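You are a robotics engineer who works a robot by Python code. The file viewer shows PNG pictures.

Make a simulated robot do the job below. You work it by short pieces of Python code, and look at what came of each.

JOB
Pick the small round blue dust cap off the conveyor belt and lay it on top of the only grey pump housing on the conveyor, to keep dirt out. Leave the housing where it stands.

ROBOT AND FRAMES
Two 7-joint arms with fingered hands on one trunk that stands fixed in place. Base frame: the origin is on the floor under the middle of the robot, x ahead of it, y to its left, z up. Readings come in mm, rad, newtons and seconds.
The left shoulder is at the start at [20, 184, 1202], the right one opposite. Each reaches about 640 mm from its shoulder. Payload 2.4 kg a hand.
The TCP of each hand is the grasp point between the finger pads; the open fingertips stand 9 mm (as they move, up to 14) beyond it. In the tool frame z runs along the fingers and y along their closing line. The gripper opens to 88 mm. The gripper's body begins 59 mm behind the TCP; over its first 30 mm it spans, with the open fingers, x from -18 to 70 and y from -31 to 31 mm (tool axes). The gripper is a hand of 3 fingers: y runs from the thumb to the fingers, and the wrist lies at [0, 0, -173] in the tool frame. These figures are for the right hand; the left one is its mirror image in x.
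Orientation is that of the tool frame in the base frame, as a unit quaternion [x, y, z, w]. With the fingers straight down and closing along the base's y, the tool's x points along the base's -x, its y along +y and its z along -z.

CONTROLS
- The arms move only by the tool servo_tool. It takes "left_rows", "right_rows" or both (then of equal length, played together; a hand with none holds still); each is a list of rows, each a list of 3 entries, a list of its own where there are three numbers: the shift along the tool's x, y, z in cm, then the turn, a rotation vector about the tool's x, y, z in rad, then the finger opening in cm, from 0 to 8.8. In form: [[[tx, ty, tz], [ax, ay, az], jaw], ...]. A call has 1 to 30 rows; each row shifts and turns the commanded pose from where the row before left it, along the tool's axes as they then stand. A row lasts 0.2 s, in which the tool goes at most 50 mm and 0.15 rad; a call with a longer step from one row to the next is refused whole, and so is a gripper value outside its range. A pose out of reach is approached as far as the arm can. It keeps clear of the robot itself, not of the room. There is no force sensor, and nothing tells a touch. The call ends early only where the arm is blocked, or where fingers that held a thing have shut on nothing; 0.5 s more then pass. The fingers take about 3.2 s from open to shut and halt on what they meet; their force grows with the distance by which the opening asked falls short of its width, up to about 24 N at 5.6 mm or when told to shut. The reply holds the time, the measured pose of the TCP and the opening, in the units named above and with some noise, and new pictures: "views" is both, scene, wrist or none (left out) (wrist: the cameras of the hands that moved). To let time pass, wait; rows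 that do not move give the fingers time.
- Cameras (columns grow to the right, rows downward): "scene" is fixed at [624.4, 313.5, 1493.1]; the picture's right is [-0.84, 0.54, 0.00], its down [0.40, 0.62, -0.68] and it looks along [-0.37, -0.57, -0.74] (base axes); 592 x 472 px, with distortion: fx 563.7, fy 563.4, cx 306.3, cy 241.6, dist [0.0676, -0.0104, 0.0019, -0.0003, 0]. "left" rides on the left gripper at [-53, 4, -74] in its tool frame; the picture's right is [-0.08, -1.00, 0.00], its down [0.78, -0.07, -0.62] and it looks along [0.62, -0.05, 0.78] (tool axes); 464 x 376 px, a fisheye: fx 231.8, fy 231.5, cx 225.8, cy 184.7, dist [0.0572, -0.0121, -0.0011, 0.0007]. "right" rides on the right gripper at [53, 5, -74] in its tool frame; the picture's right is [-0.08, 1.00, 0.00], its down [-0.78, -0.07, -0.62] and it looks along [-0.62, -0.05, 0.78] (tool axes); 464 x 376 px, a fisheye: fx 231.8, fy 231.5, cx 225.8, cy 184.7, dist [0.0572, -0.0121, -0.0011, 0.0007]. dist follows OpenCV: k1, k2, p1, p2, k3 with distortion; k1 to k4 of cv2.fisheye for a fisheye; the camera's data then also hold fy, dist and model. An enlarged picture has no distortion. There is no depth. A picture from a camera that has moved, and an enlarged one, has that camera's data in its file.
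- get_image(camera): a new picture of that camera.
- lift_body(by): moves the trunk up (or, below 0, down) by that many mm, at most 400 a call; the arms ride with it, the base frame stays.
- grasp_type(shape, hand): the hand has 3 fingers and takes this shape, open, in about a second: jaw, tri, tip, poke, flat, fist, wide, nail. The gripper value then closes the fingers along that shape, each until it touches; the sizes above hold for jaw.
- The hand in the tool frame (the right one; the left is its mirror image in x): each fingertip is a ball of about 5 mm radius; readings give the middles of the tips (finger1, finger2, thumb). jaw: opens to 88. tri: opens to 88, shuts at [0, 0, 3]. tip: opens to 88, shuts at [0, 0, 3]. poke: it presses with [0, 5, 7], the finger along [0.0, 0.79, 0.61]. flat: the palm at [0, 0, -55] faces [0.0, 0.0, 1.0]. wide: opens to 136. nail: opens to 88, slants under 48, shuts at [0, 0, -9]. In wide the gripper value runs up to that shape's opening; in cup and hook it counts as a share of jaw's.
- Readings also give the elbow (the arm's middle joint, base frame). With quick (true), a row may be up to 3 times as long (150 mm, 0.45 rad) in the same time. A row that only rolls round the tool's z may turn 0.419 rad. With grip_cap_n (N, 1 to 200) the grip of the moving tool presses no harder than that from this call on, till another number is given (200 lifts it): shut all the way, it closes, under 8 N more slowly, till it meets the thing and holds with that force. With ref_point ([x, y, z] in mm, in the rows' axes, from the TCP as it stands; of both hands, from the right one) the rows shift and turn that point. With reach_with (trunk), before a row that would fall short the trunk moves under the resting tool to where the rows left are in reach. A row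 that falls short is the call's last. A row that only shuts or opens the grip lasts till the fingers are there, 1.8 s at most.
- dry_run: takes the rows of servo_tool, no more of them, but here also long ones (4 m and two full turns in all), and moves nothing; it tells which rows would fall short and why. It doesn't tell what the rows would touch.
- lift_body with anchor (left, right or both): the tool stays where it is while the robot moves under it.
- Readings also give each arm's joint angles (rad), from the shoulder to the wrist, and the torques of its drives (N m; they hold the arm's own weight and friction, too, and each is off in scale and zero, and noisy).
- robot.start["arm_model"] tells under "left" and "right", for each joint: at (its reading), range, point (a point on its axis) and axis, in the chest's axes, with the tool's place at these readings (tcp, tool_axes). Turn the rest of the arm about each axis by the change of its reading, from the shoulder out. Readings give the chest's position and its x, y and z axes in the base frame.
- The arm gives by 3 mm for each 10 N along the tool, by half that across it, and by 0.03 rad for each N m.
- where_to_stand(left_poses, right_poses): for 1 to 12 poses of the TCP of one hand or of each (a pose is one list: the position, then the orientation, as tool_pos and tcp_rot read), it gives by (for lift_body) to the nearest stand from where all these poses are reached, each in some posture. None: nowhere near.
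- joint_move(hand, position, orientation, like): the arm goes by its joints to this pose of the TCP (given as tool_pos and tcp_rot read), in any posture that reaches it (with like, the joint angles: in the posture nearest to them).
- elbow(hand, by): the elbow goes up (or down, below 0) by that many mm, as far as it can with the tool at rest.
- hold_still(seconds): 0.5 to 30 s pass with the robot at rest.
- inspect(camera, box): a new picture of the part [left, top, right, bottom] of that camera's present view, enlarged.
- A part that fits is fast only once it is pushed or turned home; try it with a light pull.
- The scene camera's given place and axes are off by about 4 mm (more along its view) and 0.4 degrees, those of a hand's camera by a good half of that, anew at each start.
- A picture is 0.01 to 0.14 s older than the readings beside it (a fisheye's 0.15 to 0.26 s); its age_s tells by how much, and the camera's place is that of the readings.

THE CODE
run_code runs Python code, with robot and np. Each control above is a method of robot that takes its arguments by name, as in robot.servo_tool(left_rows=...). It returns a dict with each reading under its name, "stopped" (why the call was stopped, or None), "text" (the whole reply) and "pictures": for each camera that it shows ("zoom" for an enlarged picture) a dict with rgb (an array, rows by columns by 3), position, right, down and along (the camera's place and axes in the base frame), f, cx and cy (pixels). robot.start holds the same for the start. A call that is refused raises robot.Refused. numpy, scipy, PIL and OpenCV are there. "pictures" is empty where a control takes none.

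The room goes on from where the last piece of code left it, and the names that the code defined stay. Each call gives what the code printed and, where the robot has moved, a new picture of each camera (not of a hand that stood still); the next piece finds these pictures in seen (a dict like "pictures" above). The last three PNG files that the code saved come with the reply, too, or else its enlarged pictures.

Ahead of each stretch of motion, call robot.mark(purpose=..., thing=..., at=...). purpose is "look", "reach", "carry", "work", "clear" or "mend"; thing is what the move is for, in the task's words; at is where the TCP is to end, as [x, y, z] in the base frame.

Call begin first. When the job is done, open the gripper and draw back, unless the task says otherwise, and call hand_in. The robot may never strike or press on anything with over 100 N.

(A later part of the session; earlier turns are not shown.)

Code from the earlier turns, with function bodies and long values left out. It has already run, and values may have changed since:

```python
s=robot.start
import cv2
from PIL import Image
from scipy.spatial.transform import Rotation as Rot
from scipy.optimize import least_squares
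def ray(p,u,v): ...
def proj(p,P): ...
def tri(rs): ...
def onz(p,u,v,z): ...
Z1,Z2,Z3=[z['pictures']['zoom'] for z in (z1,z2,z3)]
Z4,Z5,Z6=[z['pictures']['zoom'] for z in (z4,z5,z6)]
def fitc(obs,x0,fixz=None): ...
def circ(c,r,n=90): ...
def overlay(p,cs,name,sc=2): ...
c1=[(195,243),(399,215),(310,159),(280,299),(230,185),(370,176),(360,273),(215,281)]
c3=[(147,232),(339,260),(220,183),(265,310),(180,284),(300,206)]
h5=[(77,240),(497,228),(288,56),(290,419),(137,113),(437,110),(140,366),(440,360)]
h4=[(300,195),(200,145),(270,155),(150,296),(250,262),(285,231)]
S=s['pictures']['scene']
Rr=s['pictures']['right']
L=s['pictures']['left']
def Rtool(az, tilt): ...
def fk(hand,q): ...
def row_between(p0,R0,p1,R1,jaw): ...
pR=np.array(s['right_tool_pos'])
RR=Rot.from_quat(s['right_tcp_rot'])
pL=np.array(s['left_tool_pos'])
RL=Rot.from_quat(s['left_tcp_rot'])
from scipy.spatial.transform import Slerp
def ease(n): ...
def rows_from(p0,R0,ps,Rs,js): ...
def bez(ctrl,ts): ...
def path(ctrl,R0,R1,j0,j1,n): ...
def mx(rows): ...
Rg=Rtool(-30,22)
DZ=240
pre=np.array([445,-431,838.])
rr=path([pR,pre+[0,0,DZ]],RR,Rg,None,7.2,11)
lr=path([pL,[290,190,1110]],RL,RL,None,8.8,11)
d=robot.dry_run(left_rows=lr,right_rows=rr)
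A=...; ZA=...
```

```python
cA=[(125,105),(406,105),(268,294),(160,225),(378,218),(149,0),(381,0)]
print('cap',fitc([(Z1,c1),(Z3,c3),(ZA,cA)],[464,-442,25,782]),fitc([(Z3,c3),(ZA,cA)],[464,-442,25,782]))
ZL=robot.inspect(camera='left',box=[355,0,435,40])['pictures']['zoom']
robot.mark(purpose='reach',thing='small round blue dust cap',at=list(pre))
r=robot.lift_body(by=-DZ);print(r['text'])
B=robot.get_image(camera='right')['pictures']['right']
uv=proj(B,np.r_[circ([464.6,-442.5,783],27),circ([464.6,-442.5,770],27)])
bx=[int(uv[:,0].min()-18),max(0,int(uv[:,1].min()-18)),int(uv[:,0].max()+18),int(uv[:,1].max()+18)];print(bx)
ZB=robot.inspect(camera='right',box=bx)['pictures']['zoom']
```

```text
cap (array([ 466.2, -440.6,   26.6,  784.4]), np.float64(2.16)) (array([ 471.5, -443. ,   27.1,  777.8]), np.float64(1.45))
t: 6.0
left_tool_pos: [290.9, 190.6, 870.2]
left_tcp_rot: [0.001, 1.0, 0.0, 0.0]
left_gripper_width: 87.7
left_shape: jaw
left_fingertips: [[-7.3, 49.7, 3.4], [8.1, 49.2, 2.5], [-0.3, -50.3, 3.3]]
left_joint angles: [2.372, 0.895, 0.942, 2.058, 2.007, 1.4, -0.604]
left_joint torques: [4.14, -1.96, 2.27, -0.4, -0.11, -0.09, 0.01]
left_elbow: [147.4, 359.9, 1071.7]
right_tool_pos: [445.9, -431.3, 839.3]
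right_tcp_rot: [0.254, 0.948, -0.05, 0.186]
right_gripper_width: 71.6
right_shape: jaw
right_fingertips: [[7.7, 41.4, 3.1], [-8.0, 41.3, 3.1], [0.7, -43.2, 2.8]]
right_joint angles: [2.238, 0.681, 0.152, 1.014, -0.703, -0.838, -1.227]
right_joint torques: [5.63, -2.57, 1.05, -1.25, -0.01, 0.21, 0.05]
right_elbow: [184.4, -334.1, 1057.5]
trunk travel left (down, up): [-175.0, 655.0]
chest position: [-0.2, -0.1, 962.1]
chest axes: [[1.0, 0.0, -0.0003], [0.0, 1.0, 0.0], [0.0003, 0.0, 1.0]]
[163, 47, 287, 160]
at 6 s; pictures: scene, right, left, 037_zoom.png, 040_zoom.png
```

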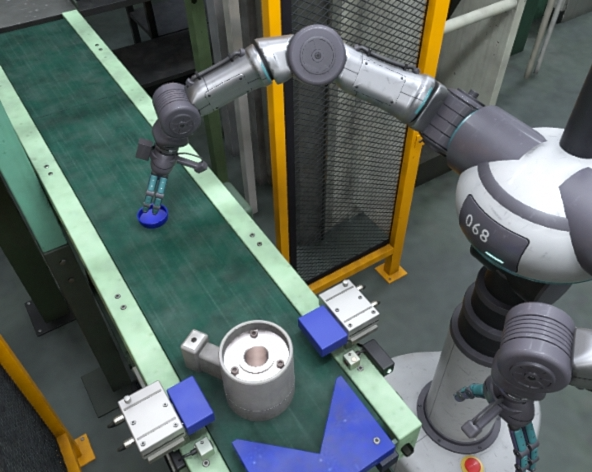

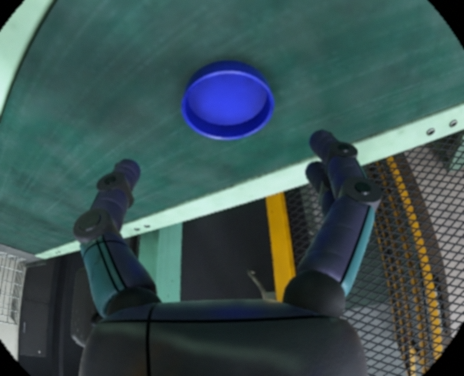

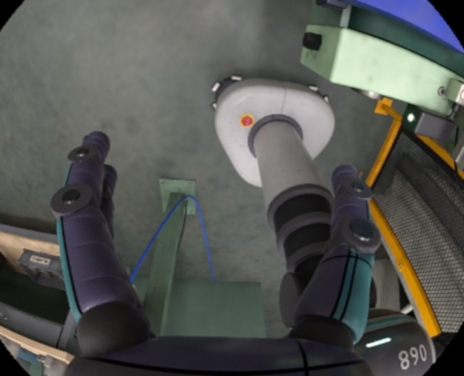

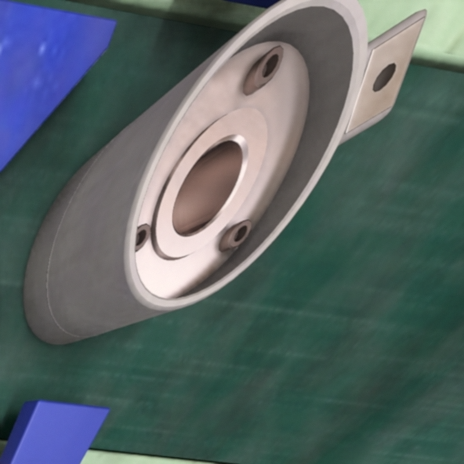

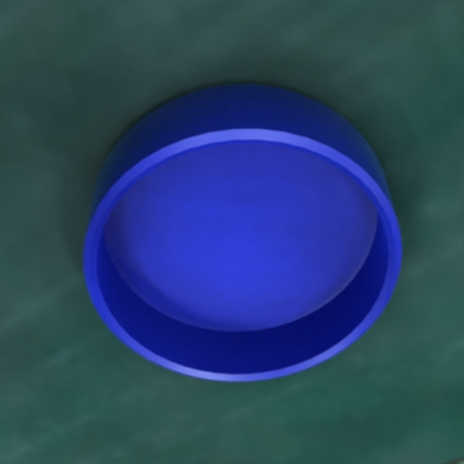

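```python
rB=r
cB=[(83,254),(402,252),(243,128),(238,381),(130,168),(355,165),(125,343),(356,341)]
bB=[(240,82),(190,91),(290,90),(140,119),(340,115),(106,162),(378,160)]
print('all',fitc([(Z1,c1),(Z3,c3),(ZB,cB)],[464,-442,25,782]),'R only',fitc([(Z3,c3),(ZB,cB)],[464,-442,25,782]),'AB',fitc([(ZA,cA),(ZB,cB)],[464,-442,25,782]),'S B',fitc([(Z1,c1),(ZB,cB)],[464,-442,25,782]))
for z in (778,780,782,784,786): print(z,fitc([(ZB,cB)],[464,-442,25],z),fitc([(Z1,c1)],[464,-442,25],z),fitc([(Z3,c3)],[464,-442,25],z),fitc([(ZA,cA)],[464,-442,25],z))
for z in (766,768,770,772): print(z,fitc([(ZB,bB)],[464,-442,25],z))
def tips(r,h='right'):
    return Rot.from_quat(r[h+'_tcp_rot']).apply(r[h+'_fingertips'])+r[h+'_tool_pos']
ZS=robot.inspect(camera='scene',box=[108,160,200,235])['pictures']['zoom']
ZF=robot.inspect(camera='right',box=[90,50,380,250])['pictures']['zoom']
def ovtips(p,r,name,sc=2):
    im=cv2.resize(p['rgb'].copy(),None,fx=sc,fy=sc,interpolation=cv2.INTER_CUBIC)
    for T in tips(r):
        d=T-p['position'];d/=np.linalg.norm(d);a=np.cross(d,[0,0,1]);a/=np.linalg.norm(a);b=np.cross(d,a)
        t=np.linspace(0,6.28,40)
        for u,v in proj(p,T+5*(np.outer(np.cos(t),a)+np.outer(np.sin(t),b))): cv2.circle(im,(int((u+.5)*sc),int((v+.5)*sc)),1,(255,0,0),-1)
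    Image.fromarray(im).save(name)
ovtips(ZS,rB,'t1.png');ovtips(ZF,rB,'t2.png')
print(tips(rB))
print('bolts',tri([ray(Z5,275,129),ray(ZL,240,234)]),tri([ray(Z5,168,332),ray(ZL,270,66)]),tri([ray(Z5,424,295),ray(ZL,141,237)]),'bore',tri([ray(Z5,290,258),ray(ZL,210,186)]))
```

```text
all (array([ 463.4, -440.8,   26.9,  783.7]), np.float64(1.72)) R only (array([ 454.8, -435.3,   25.5,  792.5]), np.float64(0.56)) AB (array([ 470.9, -442.6,   29.2,  773.5]), np.float64(1.97)) S B (array([ 463.3, -440.8,   27.1,  783.3]), np.float64(1.94))
778 (array([ 466.1, -441.6,   29.1]), np.float64(0.19)) (array([ 463.7, -448.6,   26.3]), np.float64(0.35)) (array([ 469.7, -444.9,   27. ]), np.float64(0.2)) (array([ 472.1, -441.6,   27.1]), np.float64(0.17))
780 (array([ 464.5, -440.6,   28.6]), np.float64(0.18)) (array([ 464.2, -446.5,   26.2]), np.float64(0.35)) (array([ 467.7, -443.7,   26.8]), np.float64(0.2)) (array([ 471.6, -441.3,   27. ]), np.float64(0.17))
782 (array([ 463. , -439.7,   28.1]), np.float64(0.18)) (array([ 464.6, -444.4,   26.2]), np.float64(0.35)) (array([ 465.6, -442.5,   26.6]), np.float64(0.2)) (array([ 471. , -441. ,   26.8]), np.float64(0.17))
784 (array([ 461.5, -438.7,   27.6]), np.float64(0.18)) (array([ 465.1, -442.3,   26.1]), np.float64(0.35)) (array([ 463.5, -441.2,   26.4]), np.float64(0.2)) (array([ 470.5, -440.7,   26.7]), np.float64(0.17))
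786 (array([ 459.9, -437.8,   27. ]), np.float64(0.17)) (array([ 465.5, -440.1,   26. ]), np.float64(0.34)) (array([ 461.4, -440. ,   26.3]), np.float64(0.2)) (array([ 470. , -440.4,   26.5]), np.float64(0.17))
766 (array([ 465. , -440.8,   27.8]), np.float64(0.13))
768 (array([ 463.6, -440. ,   27.3]), np.float64(0.12))
770 (array([ 462.2, -439.1,   26.9]), np.float64(0.12))
772 (array([ 460.8, -438.3,   26.4]), np.float64(0.12))
[[ 461.44109181 -392.4699287   833.50689822]
 [ 473.97995553 -399.82308231  839.44053359]
 [ 424.65361746 -468.91749927  836.45659052]]
bolts (array([458.16180713, -72.17244387, 866.69381981]), [np.float64(0.08957945703776841), np.float64(0.08957945703776235)]) (array([504.61539171, -36.82527259, 868.68101485]), [np.float64(0.4745512665067724), np.float64(0.4745512665067494)]) (array([451.96305475, -14.62834463, 867.45915234]), [np.float64(0.6543898170583128), np.float64(0.6543898170583775)]) bore (array([472.02260285, -40.34807425, 865.88726997]), [np.float64(0.3361372284544648), np.float64(0.3361372284543504)])
at 6 s; pictures: t1.png, t2.png
```

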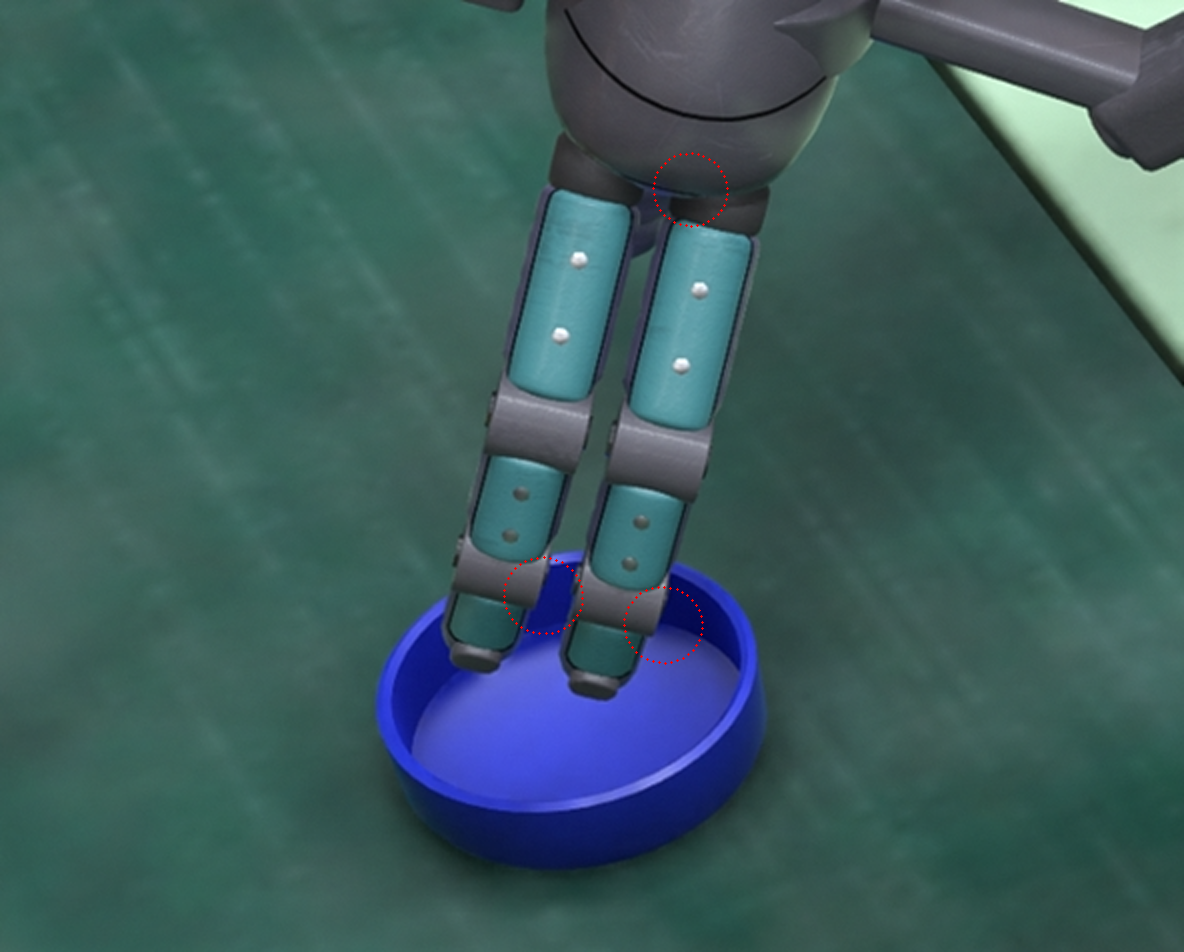

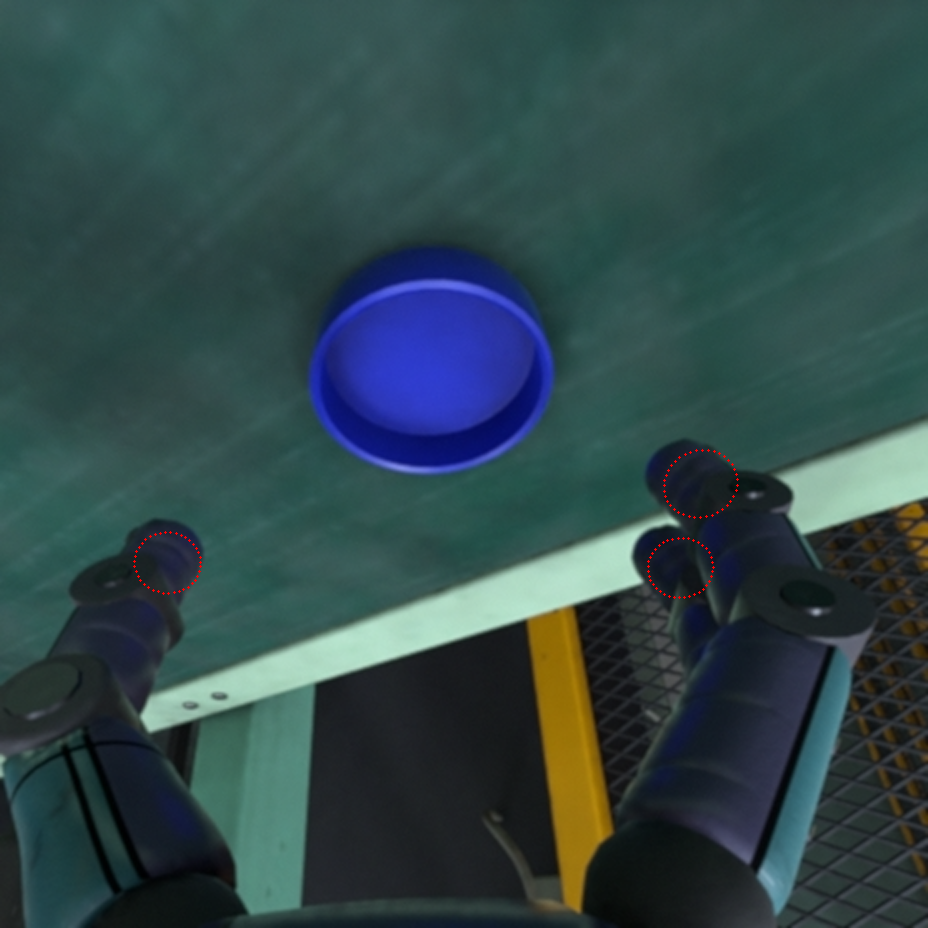

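```python
def crop(p,u,v,h=14,sc=10):
    im=cv2.copyMakeBorder(p['rgb'],h,h,h,h,cv2.BORDER_REPLICATE)[v:v+2*h,u:u+2*h]
    return cv2.resize(im,None,fx=sc,fy=sc,interpolation=cv2.INTER_CUBIC)
def dark(p,u,v,h=3):
    g=p['rgb'].astype(float).mean(2)
    for _ in range(4):
        pa=cv2.getRectSubPix(g.astype(np.float32),(2*h+1,2*h+1),(float(u),float(v)))
        w=np.clip(np.percentile(pa,85)-pa-8,0,None);yy,xx=np.mgrid[-h:h+1,-h:h+1];w*= (xx**2+yy**2<=(h+.5)**2)
        u+=(w*xx).sum()/w.sum();v+=(w*yy).sum()/w.sum()
    return round(u,2),round(v,2)
scr={'n1':(259.5,243.5),'n2':(252,235),'n3':(168.5,132),'n4':(163.5,126),'f1':(123,307),'f2':(117,296),'f3':(50,173),'f4':(46,166)}
for k,(u,v) in scr.items():
    u,v=dark(S,u,v);P=onz(S,u,v,780)+[-6,5,0]
    print(k,(u,v),np.round(P),[np.round(proj(p,P)[0]) for p in (Rr,A,B,L)])
Image.fromarray(cv2.resize(A['rgb'],None,fx=2.5,fy=2.5,interpolation=cv2.INTER_CUBIC)).save('A.png')
Image.fromarray(cv2.resize(B['rgb'],None,fx=2.5,fy=2.5,interpolation=cv2.INTER_CUBIC)).save('B.png')
print(A['age_s'],ZA['age_s'],A['position'],ZA['position'],B['position'],ZB['position'],ZF['position'])
```

```text
n1 (np.float64(258.98), np.float64(243.5)) [ 334. -274.  780.] [array([226., 157.]), array([ 276., -143.]), array([ 93., 491.]), array([392.,  90.])]
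n2 (np.float64(251.72), np.float64(234.65)) [ 334. -299.  780.] [array([210., 159.]), array([ 257., -135.]), array([121., 518.]), array([402.,  93.])]
n3 (np.float64(168.1), np.float64(131.89)) [ 337. -651.  780.] [array([ 40., 177.]), array([64., 33.]), array([-23., 152.]), array([492., 130.])]
n4 (np.float64(163.16), np.float64(125.83)) [ 337. -676.  780.] [array([ 32., 178.]), array([57., 44.]), array([-24., 162.]), array([496., 131.])]
f1 (np.float64(122.83), np.float64(306.93)) [ 575. -272.  780.] [array([236., 250.]), array([355.,  10.]), array([456., 123.]), array([422., -47.])]
f2 (np.float64(117.08), np.float64(296.04)) [ 575. -297.  780.] [array([225., 251.]), array([341.,  16.]), array([434., 131.]), array([433., -40.])]
f3 (np.float64(49.74), np.float64(173.11)) [ 578. -649.  780.] [array([ 90., 252.]), array([168., 112.]), array([152., 227.]), array([524.,  41.])]
f4 (np.float64(45.51), np.float64(165.72)) [ 578. -675.  780.] [array([ 83., 251.]), array([159., 118.]), array([142., 230.]), array([527.,  45.])]
0.256 0.256 [ 381.1 -388.1 1126.2] [ 381.1 -388.1 1126.2] [ 380.5 -389.2  888.7] [ 380.5 -389.2  888.7] [ 380.5 -389.2  888.7]
at 6 s; pictures: A.png, B.png
```

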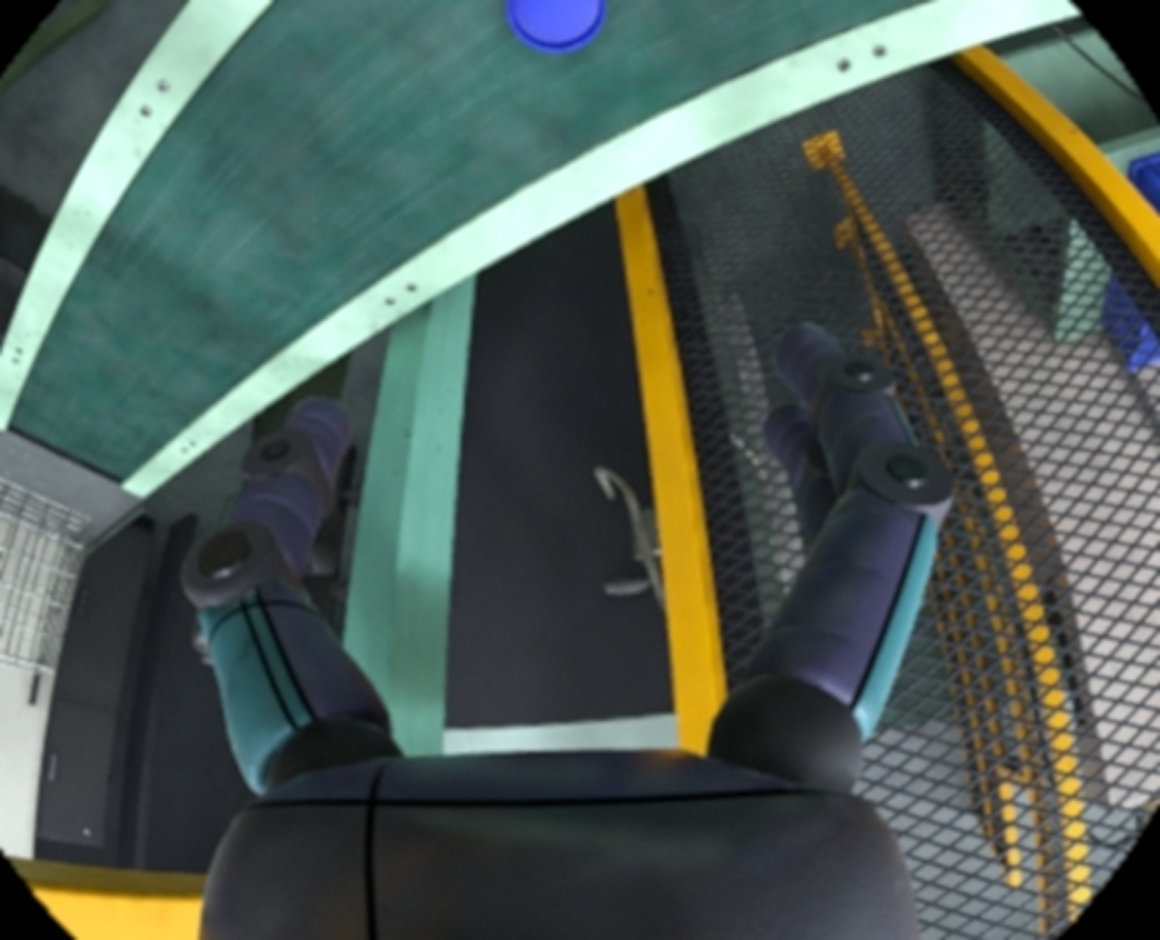

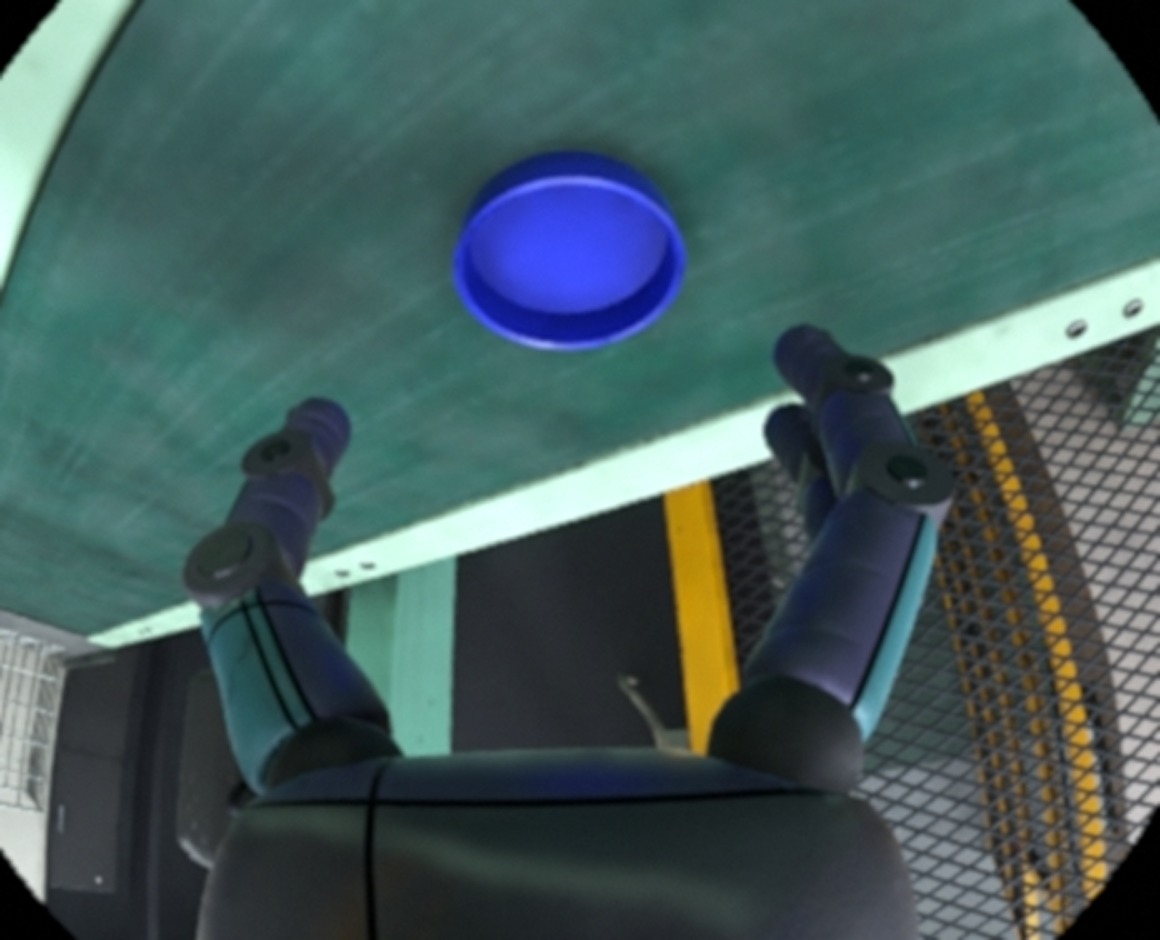

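```python
views={'S':('scene',None),'R0':('right',(0.12,1.0)),'A':('right',(0.5,3.0)),'B':('right',(0.12,1.0)),'L0':('left',(0.12,1.0)),'L1':('left',(0.4,3.0))}
pobs=[] # name, view, pic, u,v, sigma px
for k,(u,v) in scr.items(): pobs.append((k,'S',S,*dark(S,u,v),0.4))
for vw,p,dd in (('R0',Rr,{'n1':(222,157),'n2':(206,158),'n3':(37.5,175.5),'n4':(29.5,176.5),'f1':(232,249),'f2':(221,249.7),'f3':(86.5,250),'f4':(79.5,249.5)}),
                ('A',A,{'n3':(65,34),'n4':(58,44),'f1':(351.5,20),'f2':(337.3,26),'f3':(164.4,115),'f4':(155.6,120.4)}),
                ('B',B,{'f1':(453,123),'f2':(430.2,131.3),'f3':(147,226),'f4':(137,229)}),
                ('L0',L,{'n1':(394.5,88.7),'n2':(405,92.2)})):
    for k,(u,v) in dd.items():
        uv=(u,v) if (vw=='B' and k in('f1','f2')) else dark(p,u,v,2 if k in('f3','f4','n3','n4') or (vw=='R0' and k[0]=='f') else 3)
        if np.hypot(uv[0]-u,uv[1]-v)>1.2: print('off',vw,k,uv,(u,v));uv=(u,v)
        pobs.append((k,vw,p,*uv,0.5))
pobs+=[('b1','S',Z5,275,129,1.5),('b1','L1',ZL,240,234,2),('b2','S',Z5,168,332,1.5),('b2','L1',ZL,270,66,2),('b3','S',Z5,424,295,1.5),('b3','L1',ZL,141,237,2),('b3','R0',Z4,239,169,2.5),
       ('v','S',S,376.3,440,0.6),('v','R0',Z4,377,148,2.5),('v','L0',L,138.4,16.7,0.6),
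       ('ff','S',S,391,271,2),('ff','L0',L,313,163,2)]
# circles: name, view, pic, pts, sigma mm
cobs=[('cap','S',Z1,c1,0.4),('cap','R0',Z3,c3,0.4),('cap','A',ZA,cA,0.4),('cap','B',ZB,cB,0.25),('rim','S',Z5,h5,0.4),('rim','R0',Z4,h4,1.0)]
kobs=[] # known points: P, view, pic, u, v, sigma mm
T=tips(rB)
kobs+=[(T[0],'S',ZS,301,326,1.5),(T[1],'S',ZS,242.5,311,1.5),(T[0],'B',ZF,342,238,0.8),(T[1],'B',ZF,333.5,279.5,0.8),(T[2],'B',ZF,82,277,0.8)]
circ0={'cap':[458,-437,26,790],'rim':[465,-40,47,876]}
def solve():
    names=sorted({o[0] for o in pobs});idx={};x0=[]
    def add(k,v): idx[k]=slice(len(x0),len(x0)+len(v));x0.extend(v)
    for c in('scene','right','left'): add(c,[0]*6)
    for v,(c,sg) in views.items():
        if sg: add('v'+v,[0]*6)
    for n in names: add('p'+n,list(tri([ray(o[2],o[3],o[4]) for o in pobs if o[0]==n])[0]))
    for n,v in circ0.items(): add('c'+n,v)
    def prep(p,u,v):
        M=np.stack([p['right'],p['down'],p['along']],1);o,d=ray(p,u,v);return o,M,np.linalg.solve(M,d)
    PO=[(n,vw,prep(p,u,v),sg/p['f']) for n,vw,p,u,v,sg in pobs]
    CO=[(n,vw,[prep(p,u,v) for u,v in pts],sg) for n,vw,p,pts,sg in cobs]
    KO=[(P,vw,prep(p,u,v),sg) for P,vw,p,u,v,sg in kobs]
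    def res(x):
        E={}
        for v,(c,sg) in views.items():
            e=x[idx[c]]+(x[idx['v'+v]] if sg else 0);E[v]=(Rot.from_rotvec(np.radians(e[:3])).as_matrix(),e[3:])
        def rr(vw,pr): o,M,d=pr;return o+M@E[vw][1],M@E[vw][0]@d
        out=list(x[idx['scene']]/[.4,.4,.4,4,4,8])+list(x[idx['right']]/[.25,.25,.25,2.3,2.3,4])+list(x[idx['left']]/[.25,.25,.25,2.3,2.3,4])
        for v,(c,sg) in views.items():
            if sg: out+=list(x[idx['v'+v]]/([sg[0]]*3+[sg[1]]*3))
        for n,vw,pr,sg in PO:
            o,d=rr(vw,pr);w=x[idx['p'+n]]-o;out+=list(np.cross(w/np.linalg.norm(w),d)/sg)
        for n,vw,prs,sg in CO:
            c=x[idx['c'+n]]
            for pr in prs:
                o,d=rr(vw,pr);P=o+d*(c[3]-o[2])/d[2];out.append((np.hypot(*(P[:2]-c[:2]))-c[2])/sg)
        for P,vw,pr,sg in KO:
            o,d=rr(vw,pr);out+=list(np.cross(P-o,d)/sg)
        zs=np.array([x[idx['p'+k]][2] for k in scr]);out+=list((zs-zs.mean())/0.3)
        zs=np.array([x[idx['p'+k]][2] for k in('b1','b2','b3')]);out+=list((zs-zs.mean())/0.3)
        return np.array(out)
    o=least_squares(res,np.array(x0,float),loss='soft_l1',f_scale=2)
    sd=np.sqrt(np.diag(np.linalg.inv(o.jac.T@o.jac)))
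    for k,sl in idx.items(): print(k,np.round(o.x[sl],2),np.round(sd[sl],1))
    print('rms',np.sqrt(np.mean(o.fun**2)),'max',np.abs(o.fun).max())
    return {k:o.x[sl] for k,sl in idx.items()}
np.set_printoptions(suppress=True)
sol=solve()
```

```text
off R0 f3 (np.float64(89.91), np.float64(249.62)) (86.5, 250)
scene [0.21 0.35 0.16 0.69 0.06 5.23] [0.1 0.2 0.2 2.6 2.5 4.1]
right [-0.03  0.18 -0.25  0.91  0.68 -2.01] [0.1 0.2 0.1 1.  0.9 1.3]
left [-0.09 -0.19  0.31  0.54  0.79  2.52] [0.2 0.2 0.2 1.9 1.7 2.5]
vR0 [ 0.03  0.12 -0.01 -0.33 -0.1  -0.56] [0.1 0.1 0.1 0.9 0.8 1. ]
vA [ 0.6   0.7  -1.21 -0.76 -3.12 -6.81] [0.3 0.2 0.2 1.6 2.  1.6]
vB [-0.07 -0.12  0.    0.61  0.56  1.03] [0.1 0.1 0.1 0.8 0.8 1. ]
vL0 [-0.01 -0.04  0.05  0.04  0.04  0.04] [0.1 0.1 0.1 1.  0.9 1. ]
vL1 [-0.14 -0.04  0.11  0.6   0.95  0.98] [0.4 0.4 0.3 2.6 2.7 2.5]
pb1 [451.19 -73.54 866.34] [1.2 1.5 1.6]
pb2 [497.28 -39.98 866.35] [1.3 1.5 1.6]
pb3 [444.96 -17.06 866.33] [1.3 1.6 1.5]
pf1 [ 571.63 -276.29  782.19] [1.2 0.9 0.9]
pf2 [ 571.61 -301.36  782.17] [1.1 0.8 0.9]
pf3 [ 572.74 -651.92  782.17] [1.3 1.6 0.9]
pf4 [ 573.01 -677.44  782.19] [1.3 1.8 0.9]
pff [-313.35 -578.69  -12.31] [140.1 129.3 225.7]
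pn1 [ 331.94 -277.47  782.19] [1.  1.  0.9]
pn2 [ 331.95 -302.61  782.19] [0.9 1.  0.9]
pn3 [ 332.48 -653.07  782.22] [1.1 1.7 0.9]
pn4 [ 332.41 -678.38  782.21] [1.2 1.8 0.9]
pv [386.88 109.1  811.22] [1.8 2.  3.9]
ccap [ 457.34 -434.51   25.93  792.07] [0.7 0.6 0.1 0.8]
crim [464.62 -42.76  46.81 876.15] [1.2 1.4 0.3 1.1]
rms 4.775858247413939 max 59.055986330397445
at 6 s; pictures: none, as the robot has not moved
```

```python
pobs=[o for o in pobs if not(o[0]=='v' and o[1]=='R0') and o[0]!='ff' and not (o[0]=='f3' and o[1]=='R0')]
sol=solve()
def corr(p,vw=None,cam=None):
    cam=cam or views[vw][0];e=sol[cam]+(sol['v'+vw] if vw and views[vw][1] else 0)
    M=np.stack([p['right'],p['down'],p['along']],1);M2=M@Rot.from_rotvec(np.radians(e[:3])).as_matrix()
    q=dict(p);q.update(position=p['position']+M@e[3:],right=M2[:,0],down=M2[:,1],along=M2[:,2]);return q
for z in (777,778,779,780,781,782):
    print(z,fitc([(corr(ZB,'B'),bB)],[457,-434,25],z),fitc([(corr(Z1,'S'),[(290,330),(250,324),(222,305),(350,315),(390,283),(403,250)])],[457,-434,25],z))
c=sol['ccap']
overlay(corr(ZB,'B'),[([c[0],c[1],c[3]],c[2]),([c[0],c[1],c[3]-12],c[2])],'o1.png')
overlay(corr(Z1,'S'),[([c[0],c[1],c[3]],c[2]),([c[0],c[1],c[3]-12],c[2])],'o2.png')
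```

```text
scene [ 0.11  0.44  0.15 -0.31 -1.61  2.22] [0.1 0.2 0.2 2.6 2.5 4.1]
right [-0.07  0.08 -0.22  1.49  0.54 -1.47] [0.1 0.2 0.1 1.  0.9 1.2]
left [-0.12 -0.07  0.16  0.61  1.23  3.74] [0.2 0.2 0.2 2.  1.8 2.9]
vR0 [ 0.02  0.07  0.    0.18 -0.19 -0.27] [0.1 0.1 0.1 0.9 0.9 0.9]
vA [ 0.61  0.73 -1.22 -1.09 -3.09 -7.27] [0.3 0.2 0.2 1.6 2.  1.6]
vB [-0.06 -0.09 -0.    0.21  0.63  0.74] [0.1 0.1 0.1 0.8 0.8 1. ]
vL0 [-0.02 -0.02  0.02  0.03  0.13  0.13] [0.1 0.1 0.1 1.  1.  1. ]
vL1 [-0.11 -0.01  0.12  0.72  0.91  0.7 ] [0.4 0.4 0.3 2.6 2.7 2.5]
pb1 [451.23 -73.8  865.71] [1.2 1.5 1.5]
pb2 [497.57 -40.16 865.72] [1.3 1.5 1.5]
pb3 [445.02 -17.14 865.71] [1.3 1.6 1.5]
pf1 [ 572.12 -276.51  781.99] [1.2 0.9 0.9]
pf2 [ 572.07 -301.58  781.98] [1.2 0.8 0.9]
pf3 [ 572.88 -652.14  782.  ] [1.3 1.7 0.9]
pf4 [ 573.15 -677.97  782.01] [1.3 1.8 0.9]
pn1 [ 331.88 -277.31  782.05] [1.  1.  0.9]
pn2 [ 331.93 -302.43  782.06] [0.9 1.  0.9]
pn3 [ 332.33 -653.12  782.05] [1.2 1.7 0.9]
pn4 [ 332.23 -678.45  782.04] [1.2 1.8 0.9]
pv [384.81 109.92 807.9 ] [2.  2.  4.9]
ccap [ 457.52 -434.59   25.93  791.96] [0.7 0.6 0.1 0.8]
crim [464.81 -43.02  46.96 875.55] [1.2 1.4 0.3 1.2]
rms 0.6272539397560184 max 3.727472447843301
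777 (array([ 459.4, -435.8,   25.6]), np.float64(0.11)) (array([ 456.6, -437.4,   25.1]), np.float64(0.2))
778 (array([ 458.7, -435.3,   25.4]), np.float64(0.11)) (array([ 456.8, -436.3,   25. ]), np.float64(0.2))
779 (array([ 458. , -434.9,   25.2]), np.float64(0.11)) (array([ 457.1, -435.3,   25. ]), np.float64(0.2))
780 (array([ 457.4, -434.5,   24.9]), np.float64(0.11)) (array([ 457.3, -434.2,   24.9]), np.float64(0.2))
781 (array([ 456.7, -434.1,   24.7]), np.float64(0.11)) (array([ 457.5, -433.2,   24.9]), np.float64(0.2))
782 (array([ 456. , -433.6,   24.5]), np.float64(0.11)) (array([ 457.8, -432.1,   24.9]), np.float64(0.2))
at 6 s; pictures: o1.png, o2.png
```

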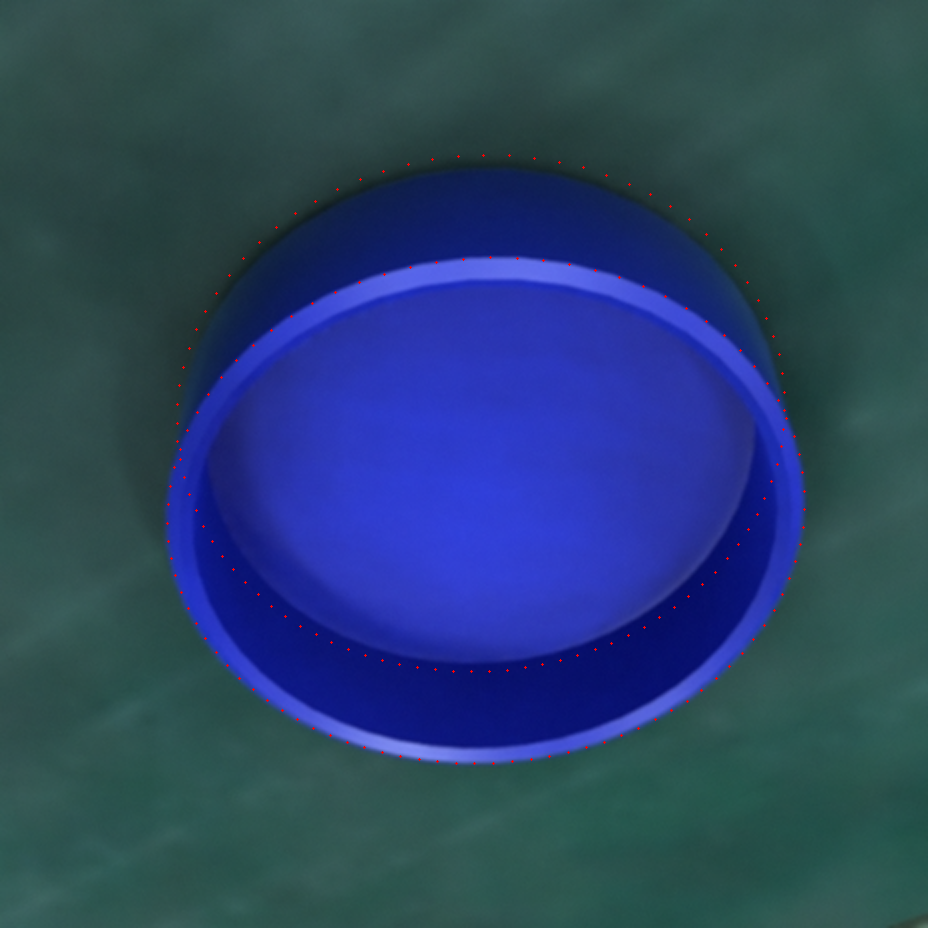

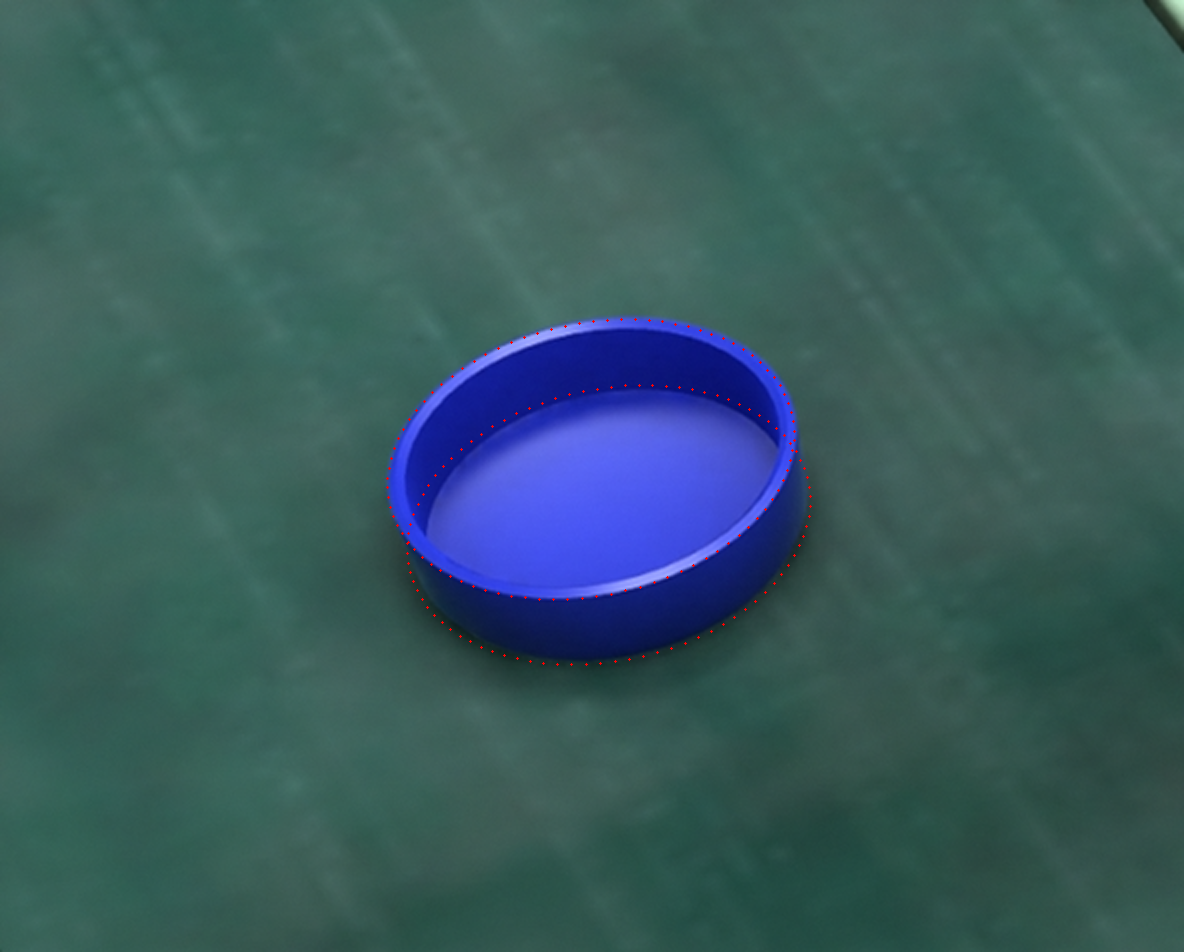

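```python
Rg2=Rtool(-30,18)
grasp=np.array([457.5,-434.6,788.3])-Rg2.apply([0,0,3])
off=np.array(rB['right_tool_pos'])-pre;print('offset',off,grasp)
cmd=grasp-np.array([0.5,0,0.7])
rows=path([pre,cmd],Rg,Rg2,None,6.4,6)
d=robot.dry_run(right_rows=rows);print(d['text'])
assert d['text'].startswith('every row')
robot.mark(purpose='reach',thing='small round blue dust cap',at=list(map(float,grasp)))
r=robot.servo_tool(right_rows=rows);print(r['text']);print(tips(r))
cur,curR=cmd,Rg2;rC=r
ZC=robot.inspect(camera='right',box=[100,80,360,260])['pictures']['zoom']
ZS2=robot.inspect(camera='scene',box=[108,180,200,255])['pictures']['zoom']
overlay(corr(ZC,cam='right'),[([c[0],c[1],c[3]],c[2]),([c[0],c[1],c[3]-12],25)],'o1.png')
ovtips(corr(ZS2,'S'),r,'o2.png')
```

```text
offset [ 0.9 -0.3  1.3] [ 456.6971503  -434.13647451  791.15316955]
every row is in reach
right fingertips at the last pose, as now bent (base frame): [[470.0, -395.0, 787.0], [483.0, -403.0, 792.0], [435.0, -471.0, 789.0]]
t: 7.7
left_tool_pos: [290.9, 190.6, 869.7]
left_tcp_rot: [0.001, 1.0, 0.0, 0.0]
left_gripper_width: 87.7
left_shape: jaw
left_fingertips: [[-7.3, 49.7, 3.4], [8.1, 49.2, 2.5], [-0.3, -50.3, 3.3]]
left_joint angles: [2.372, 0.895, 0.941, 2.058, 2.007, 1.398, -0.602]
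left_joint torques: [4.4, -2.46, 2.47, -0.74, -0.04, -0.02, -0.02]
left_elbow: [147.4, 359.9, 1071.7]
right_tool_pos: [455.4, -434.8, 792.3]
right_tcp_rot: [0.256, 0.954, -0.039, 0.151]
right_gripper_width: 62.6
right_shape: jaw
right_fingertips: [[7.9, 36.7, 2.7], [-7.9, 37.4, 3.1], [0.1, -38.2, 2.7]]
right_joint angles: [1.943, 0.658, 0.283, 0.724, -0.595, -0.92, -1.351]
right_joint torques: [6.57, -2.09, 0.61, -1.01, 0.04, 0.14, 0.03]
right_elbow: [208.7, -325.7, 1011.3]
right joints allow a turn about the tool's z of: [4.712, -1.745]
trunk travel left (down, up): [-175.0, 655.0]
chest position: [-0.3, -0.1, 962.0]
chest axes: [[1.0, 0.0, -0.0002], [0.0, 1.0, 0.0], [0.0002, 0.0, 1.0]]
[[ 467.97852924 -399.66598632  787.4039113 ]
 [ 481.44443356 -406.65214156  791.89312682]
 [ 436.93253465 -468.23870921  789.58975093]]
at 8 s; pictures: scene, right, o1.png, o2.png
```

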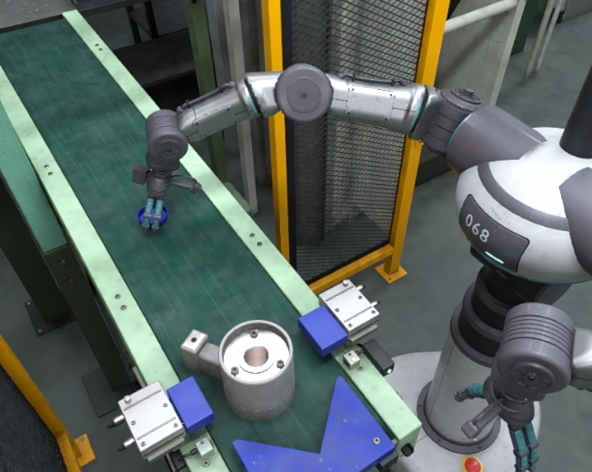

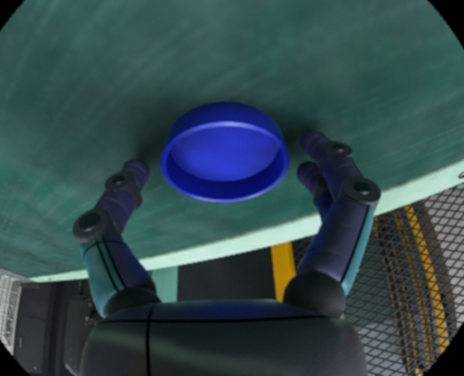

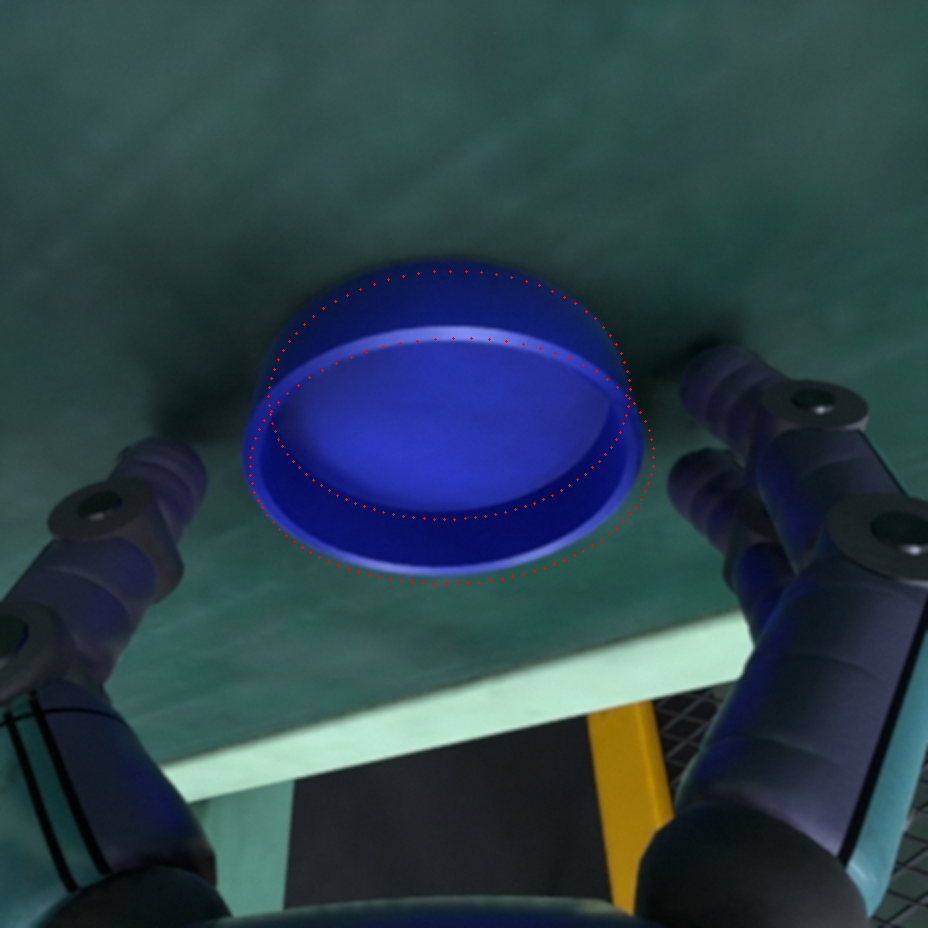

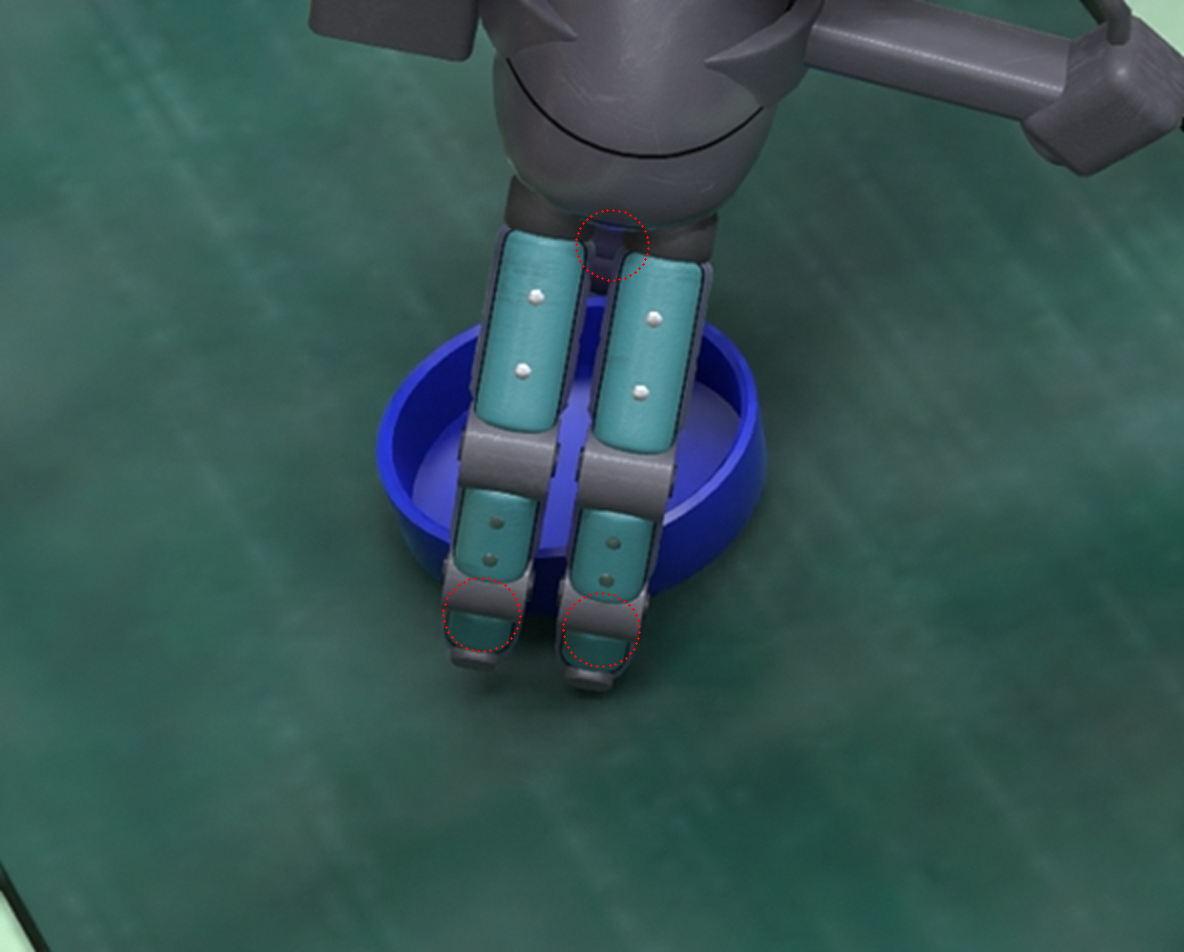

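```python
cC=[(x/2,y/2) for x,y in [(244,455),(644,450),(445,326),(440,576),(310,359),(580,359),(310,546),(580,541)]]
for z in (789,790,791,792,793): print(z,fitc([(corr(ZC,cam='right'),cC)],[457,-434,25],z))
r=robot.get_image(camera='right');print(r['text'],r['pictures']['right']['position'],ZC['position'])
```

```text
789 (array([ 458.7, -436.4,   26.7]), np.float64(0.16))
790 (array([ 457.6, -435.7,   26.3]), np.float64(0.15))
791 (array([ 456.5, -434.9,   25.8]), np.float64(0.15))
792 (array([ 455.4, -434.2,   25.4]), np.float64(0.15))
793 (array([ 454.3, -433.5,   24.9]), np.float64(0.14))
taken [ 394.4 -395.6  845.6] [ 394.4 -395.6  845.6]
at 8 s; pictures: none, as the robot has not moved
```

```python
cmd=cur+[0.3,-0.3,-2.5]
rows=[row_between(cur,curR,cmd,curR,5.8),[[0,0,0],[0,0,0],0.0]]
robot.mark(purpose='reach',thing='small round blue dust cap',at=[456.,-435.,789.8])
r=robot.servo_tool(right_rows=rows,grip_cap_n=8);cur=cmd;rD=r
def show(r): print(r['stopped'],r['t'],r['right_tool_pos'],r['right_tcp_rot'],r['right_gripper_width'],r['right_fingertips'],r['right_joint torques'],np.round(tips(r),1),sep='\n')
show(r)
ZD=robot.inspect(camera='right',box=[100,80,360,260])['pictures']['zoom']
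ZS3=robot.inspect(camera='scene',box=[108,180,200,255])['pictures']['zoom']
```

```text
None
8.9
[456.3, -433.2, 790.6]
[0.258, 0.953, -0.036, 0.152]
46.0
[[7.6, 33.2, 2.6], [-8.3, 30.8, 3.8], [0.3, -25.9, 2.6]]
[4.46, -0.67, -0.59, -0.53, -0.48, -0.28, -0.04]
[[ 467.5 -401.2  786.1]
 [ 479.6 -411.1  789.8]
 [ 443.7 -455.8  787.8]]
at 9 s; pictures: scene, right, 051_zoom.png, 052_zoom.png
```

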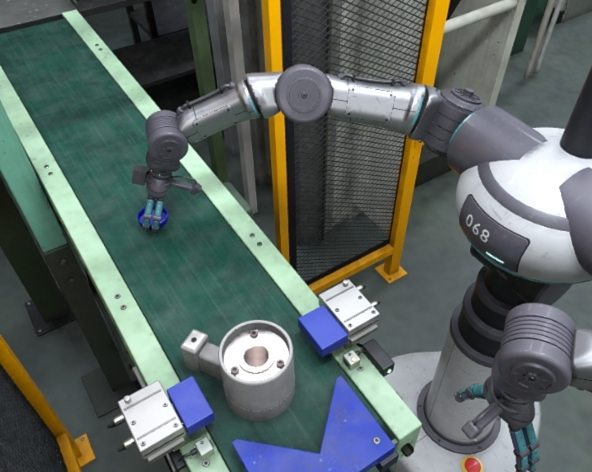

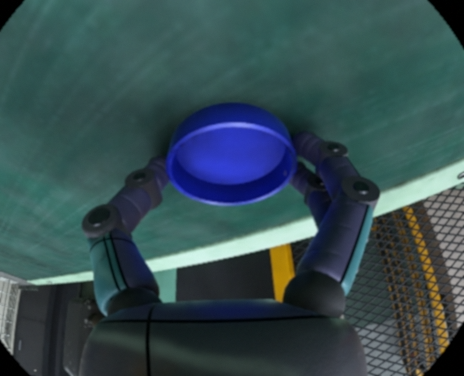

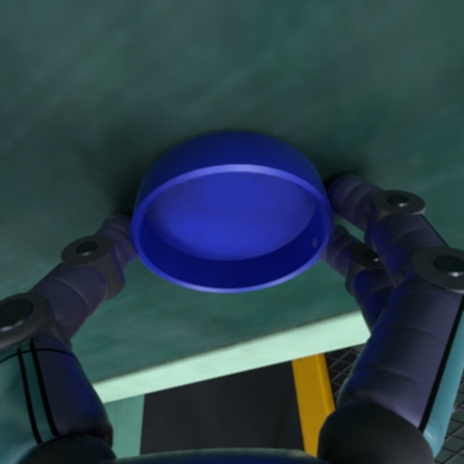

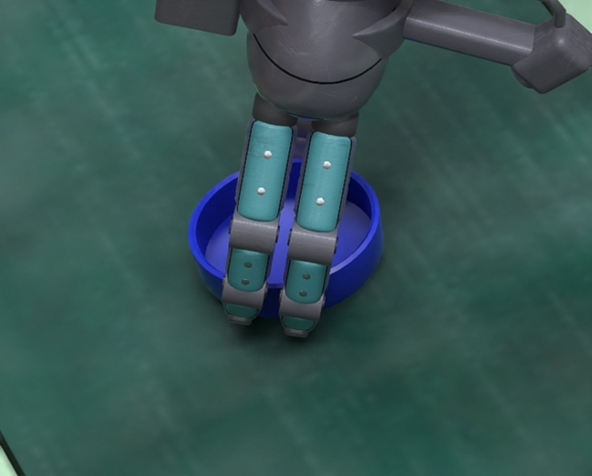

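```python
ps=[cur+[0,0,d] for d in (4,11,20,30)]
rows=rows_from(cur,curR,ps,[curR]*4,[0]*4)
robot.mark(purpose='carry',thing='small round blue dust cap',at=list(map(float,ps[-1])))
r=robot.servo_tool(right_rows=rows);cur=ps[-1];rE=r;show(r);print(cur)
ZE=robot.inspect(camera='right',box=[100,80,360,260])['pictures']['zoom']
ZS4=robot.inspect(camera='scene',box=[104,165,196,240])['pictures']['zoom']
```

```text
None
10.0
[456.6, -435.3, 817.9]
[0.255, 0.954, -0.04, 0.151]
45.6
[[8.0, 31.0, 3.1], [-8.1, 29.1, 3.6], [0.7, -26.6, 2.8]]
[6.54, -2.41, 0.78, -1.84, 0.04, 0.06, -0.01]
[[ 466.3 -405.1  812.5]
 [ 478.8 -414.5  817. ]
 [ 443.5 -458.5  815. ]]
[ 456.4971503  -434.43647451  817.95316955]
at 10 s; pictures: scene, right, 055_zoom.png, 056_zoom.png
```

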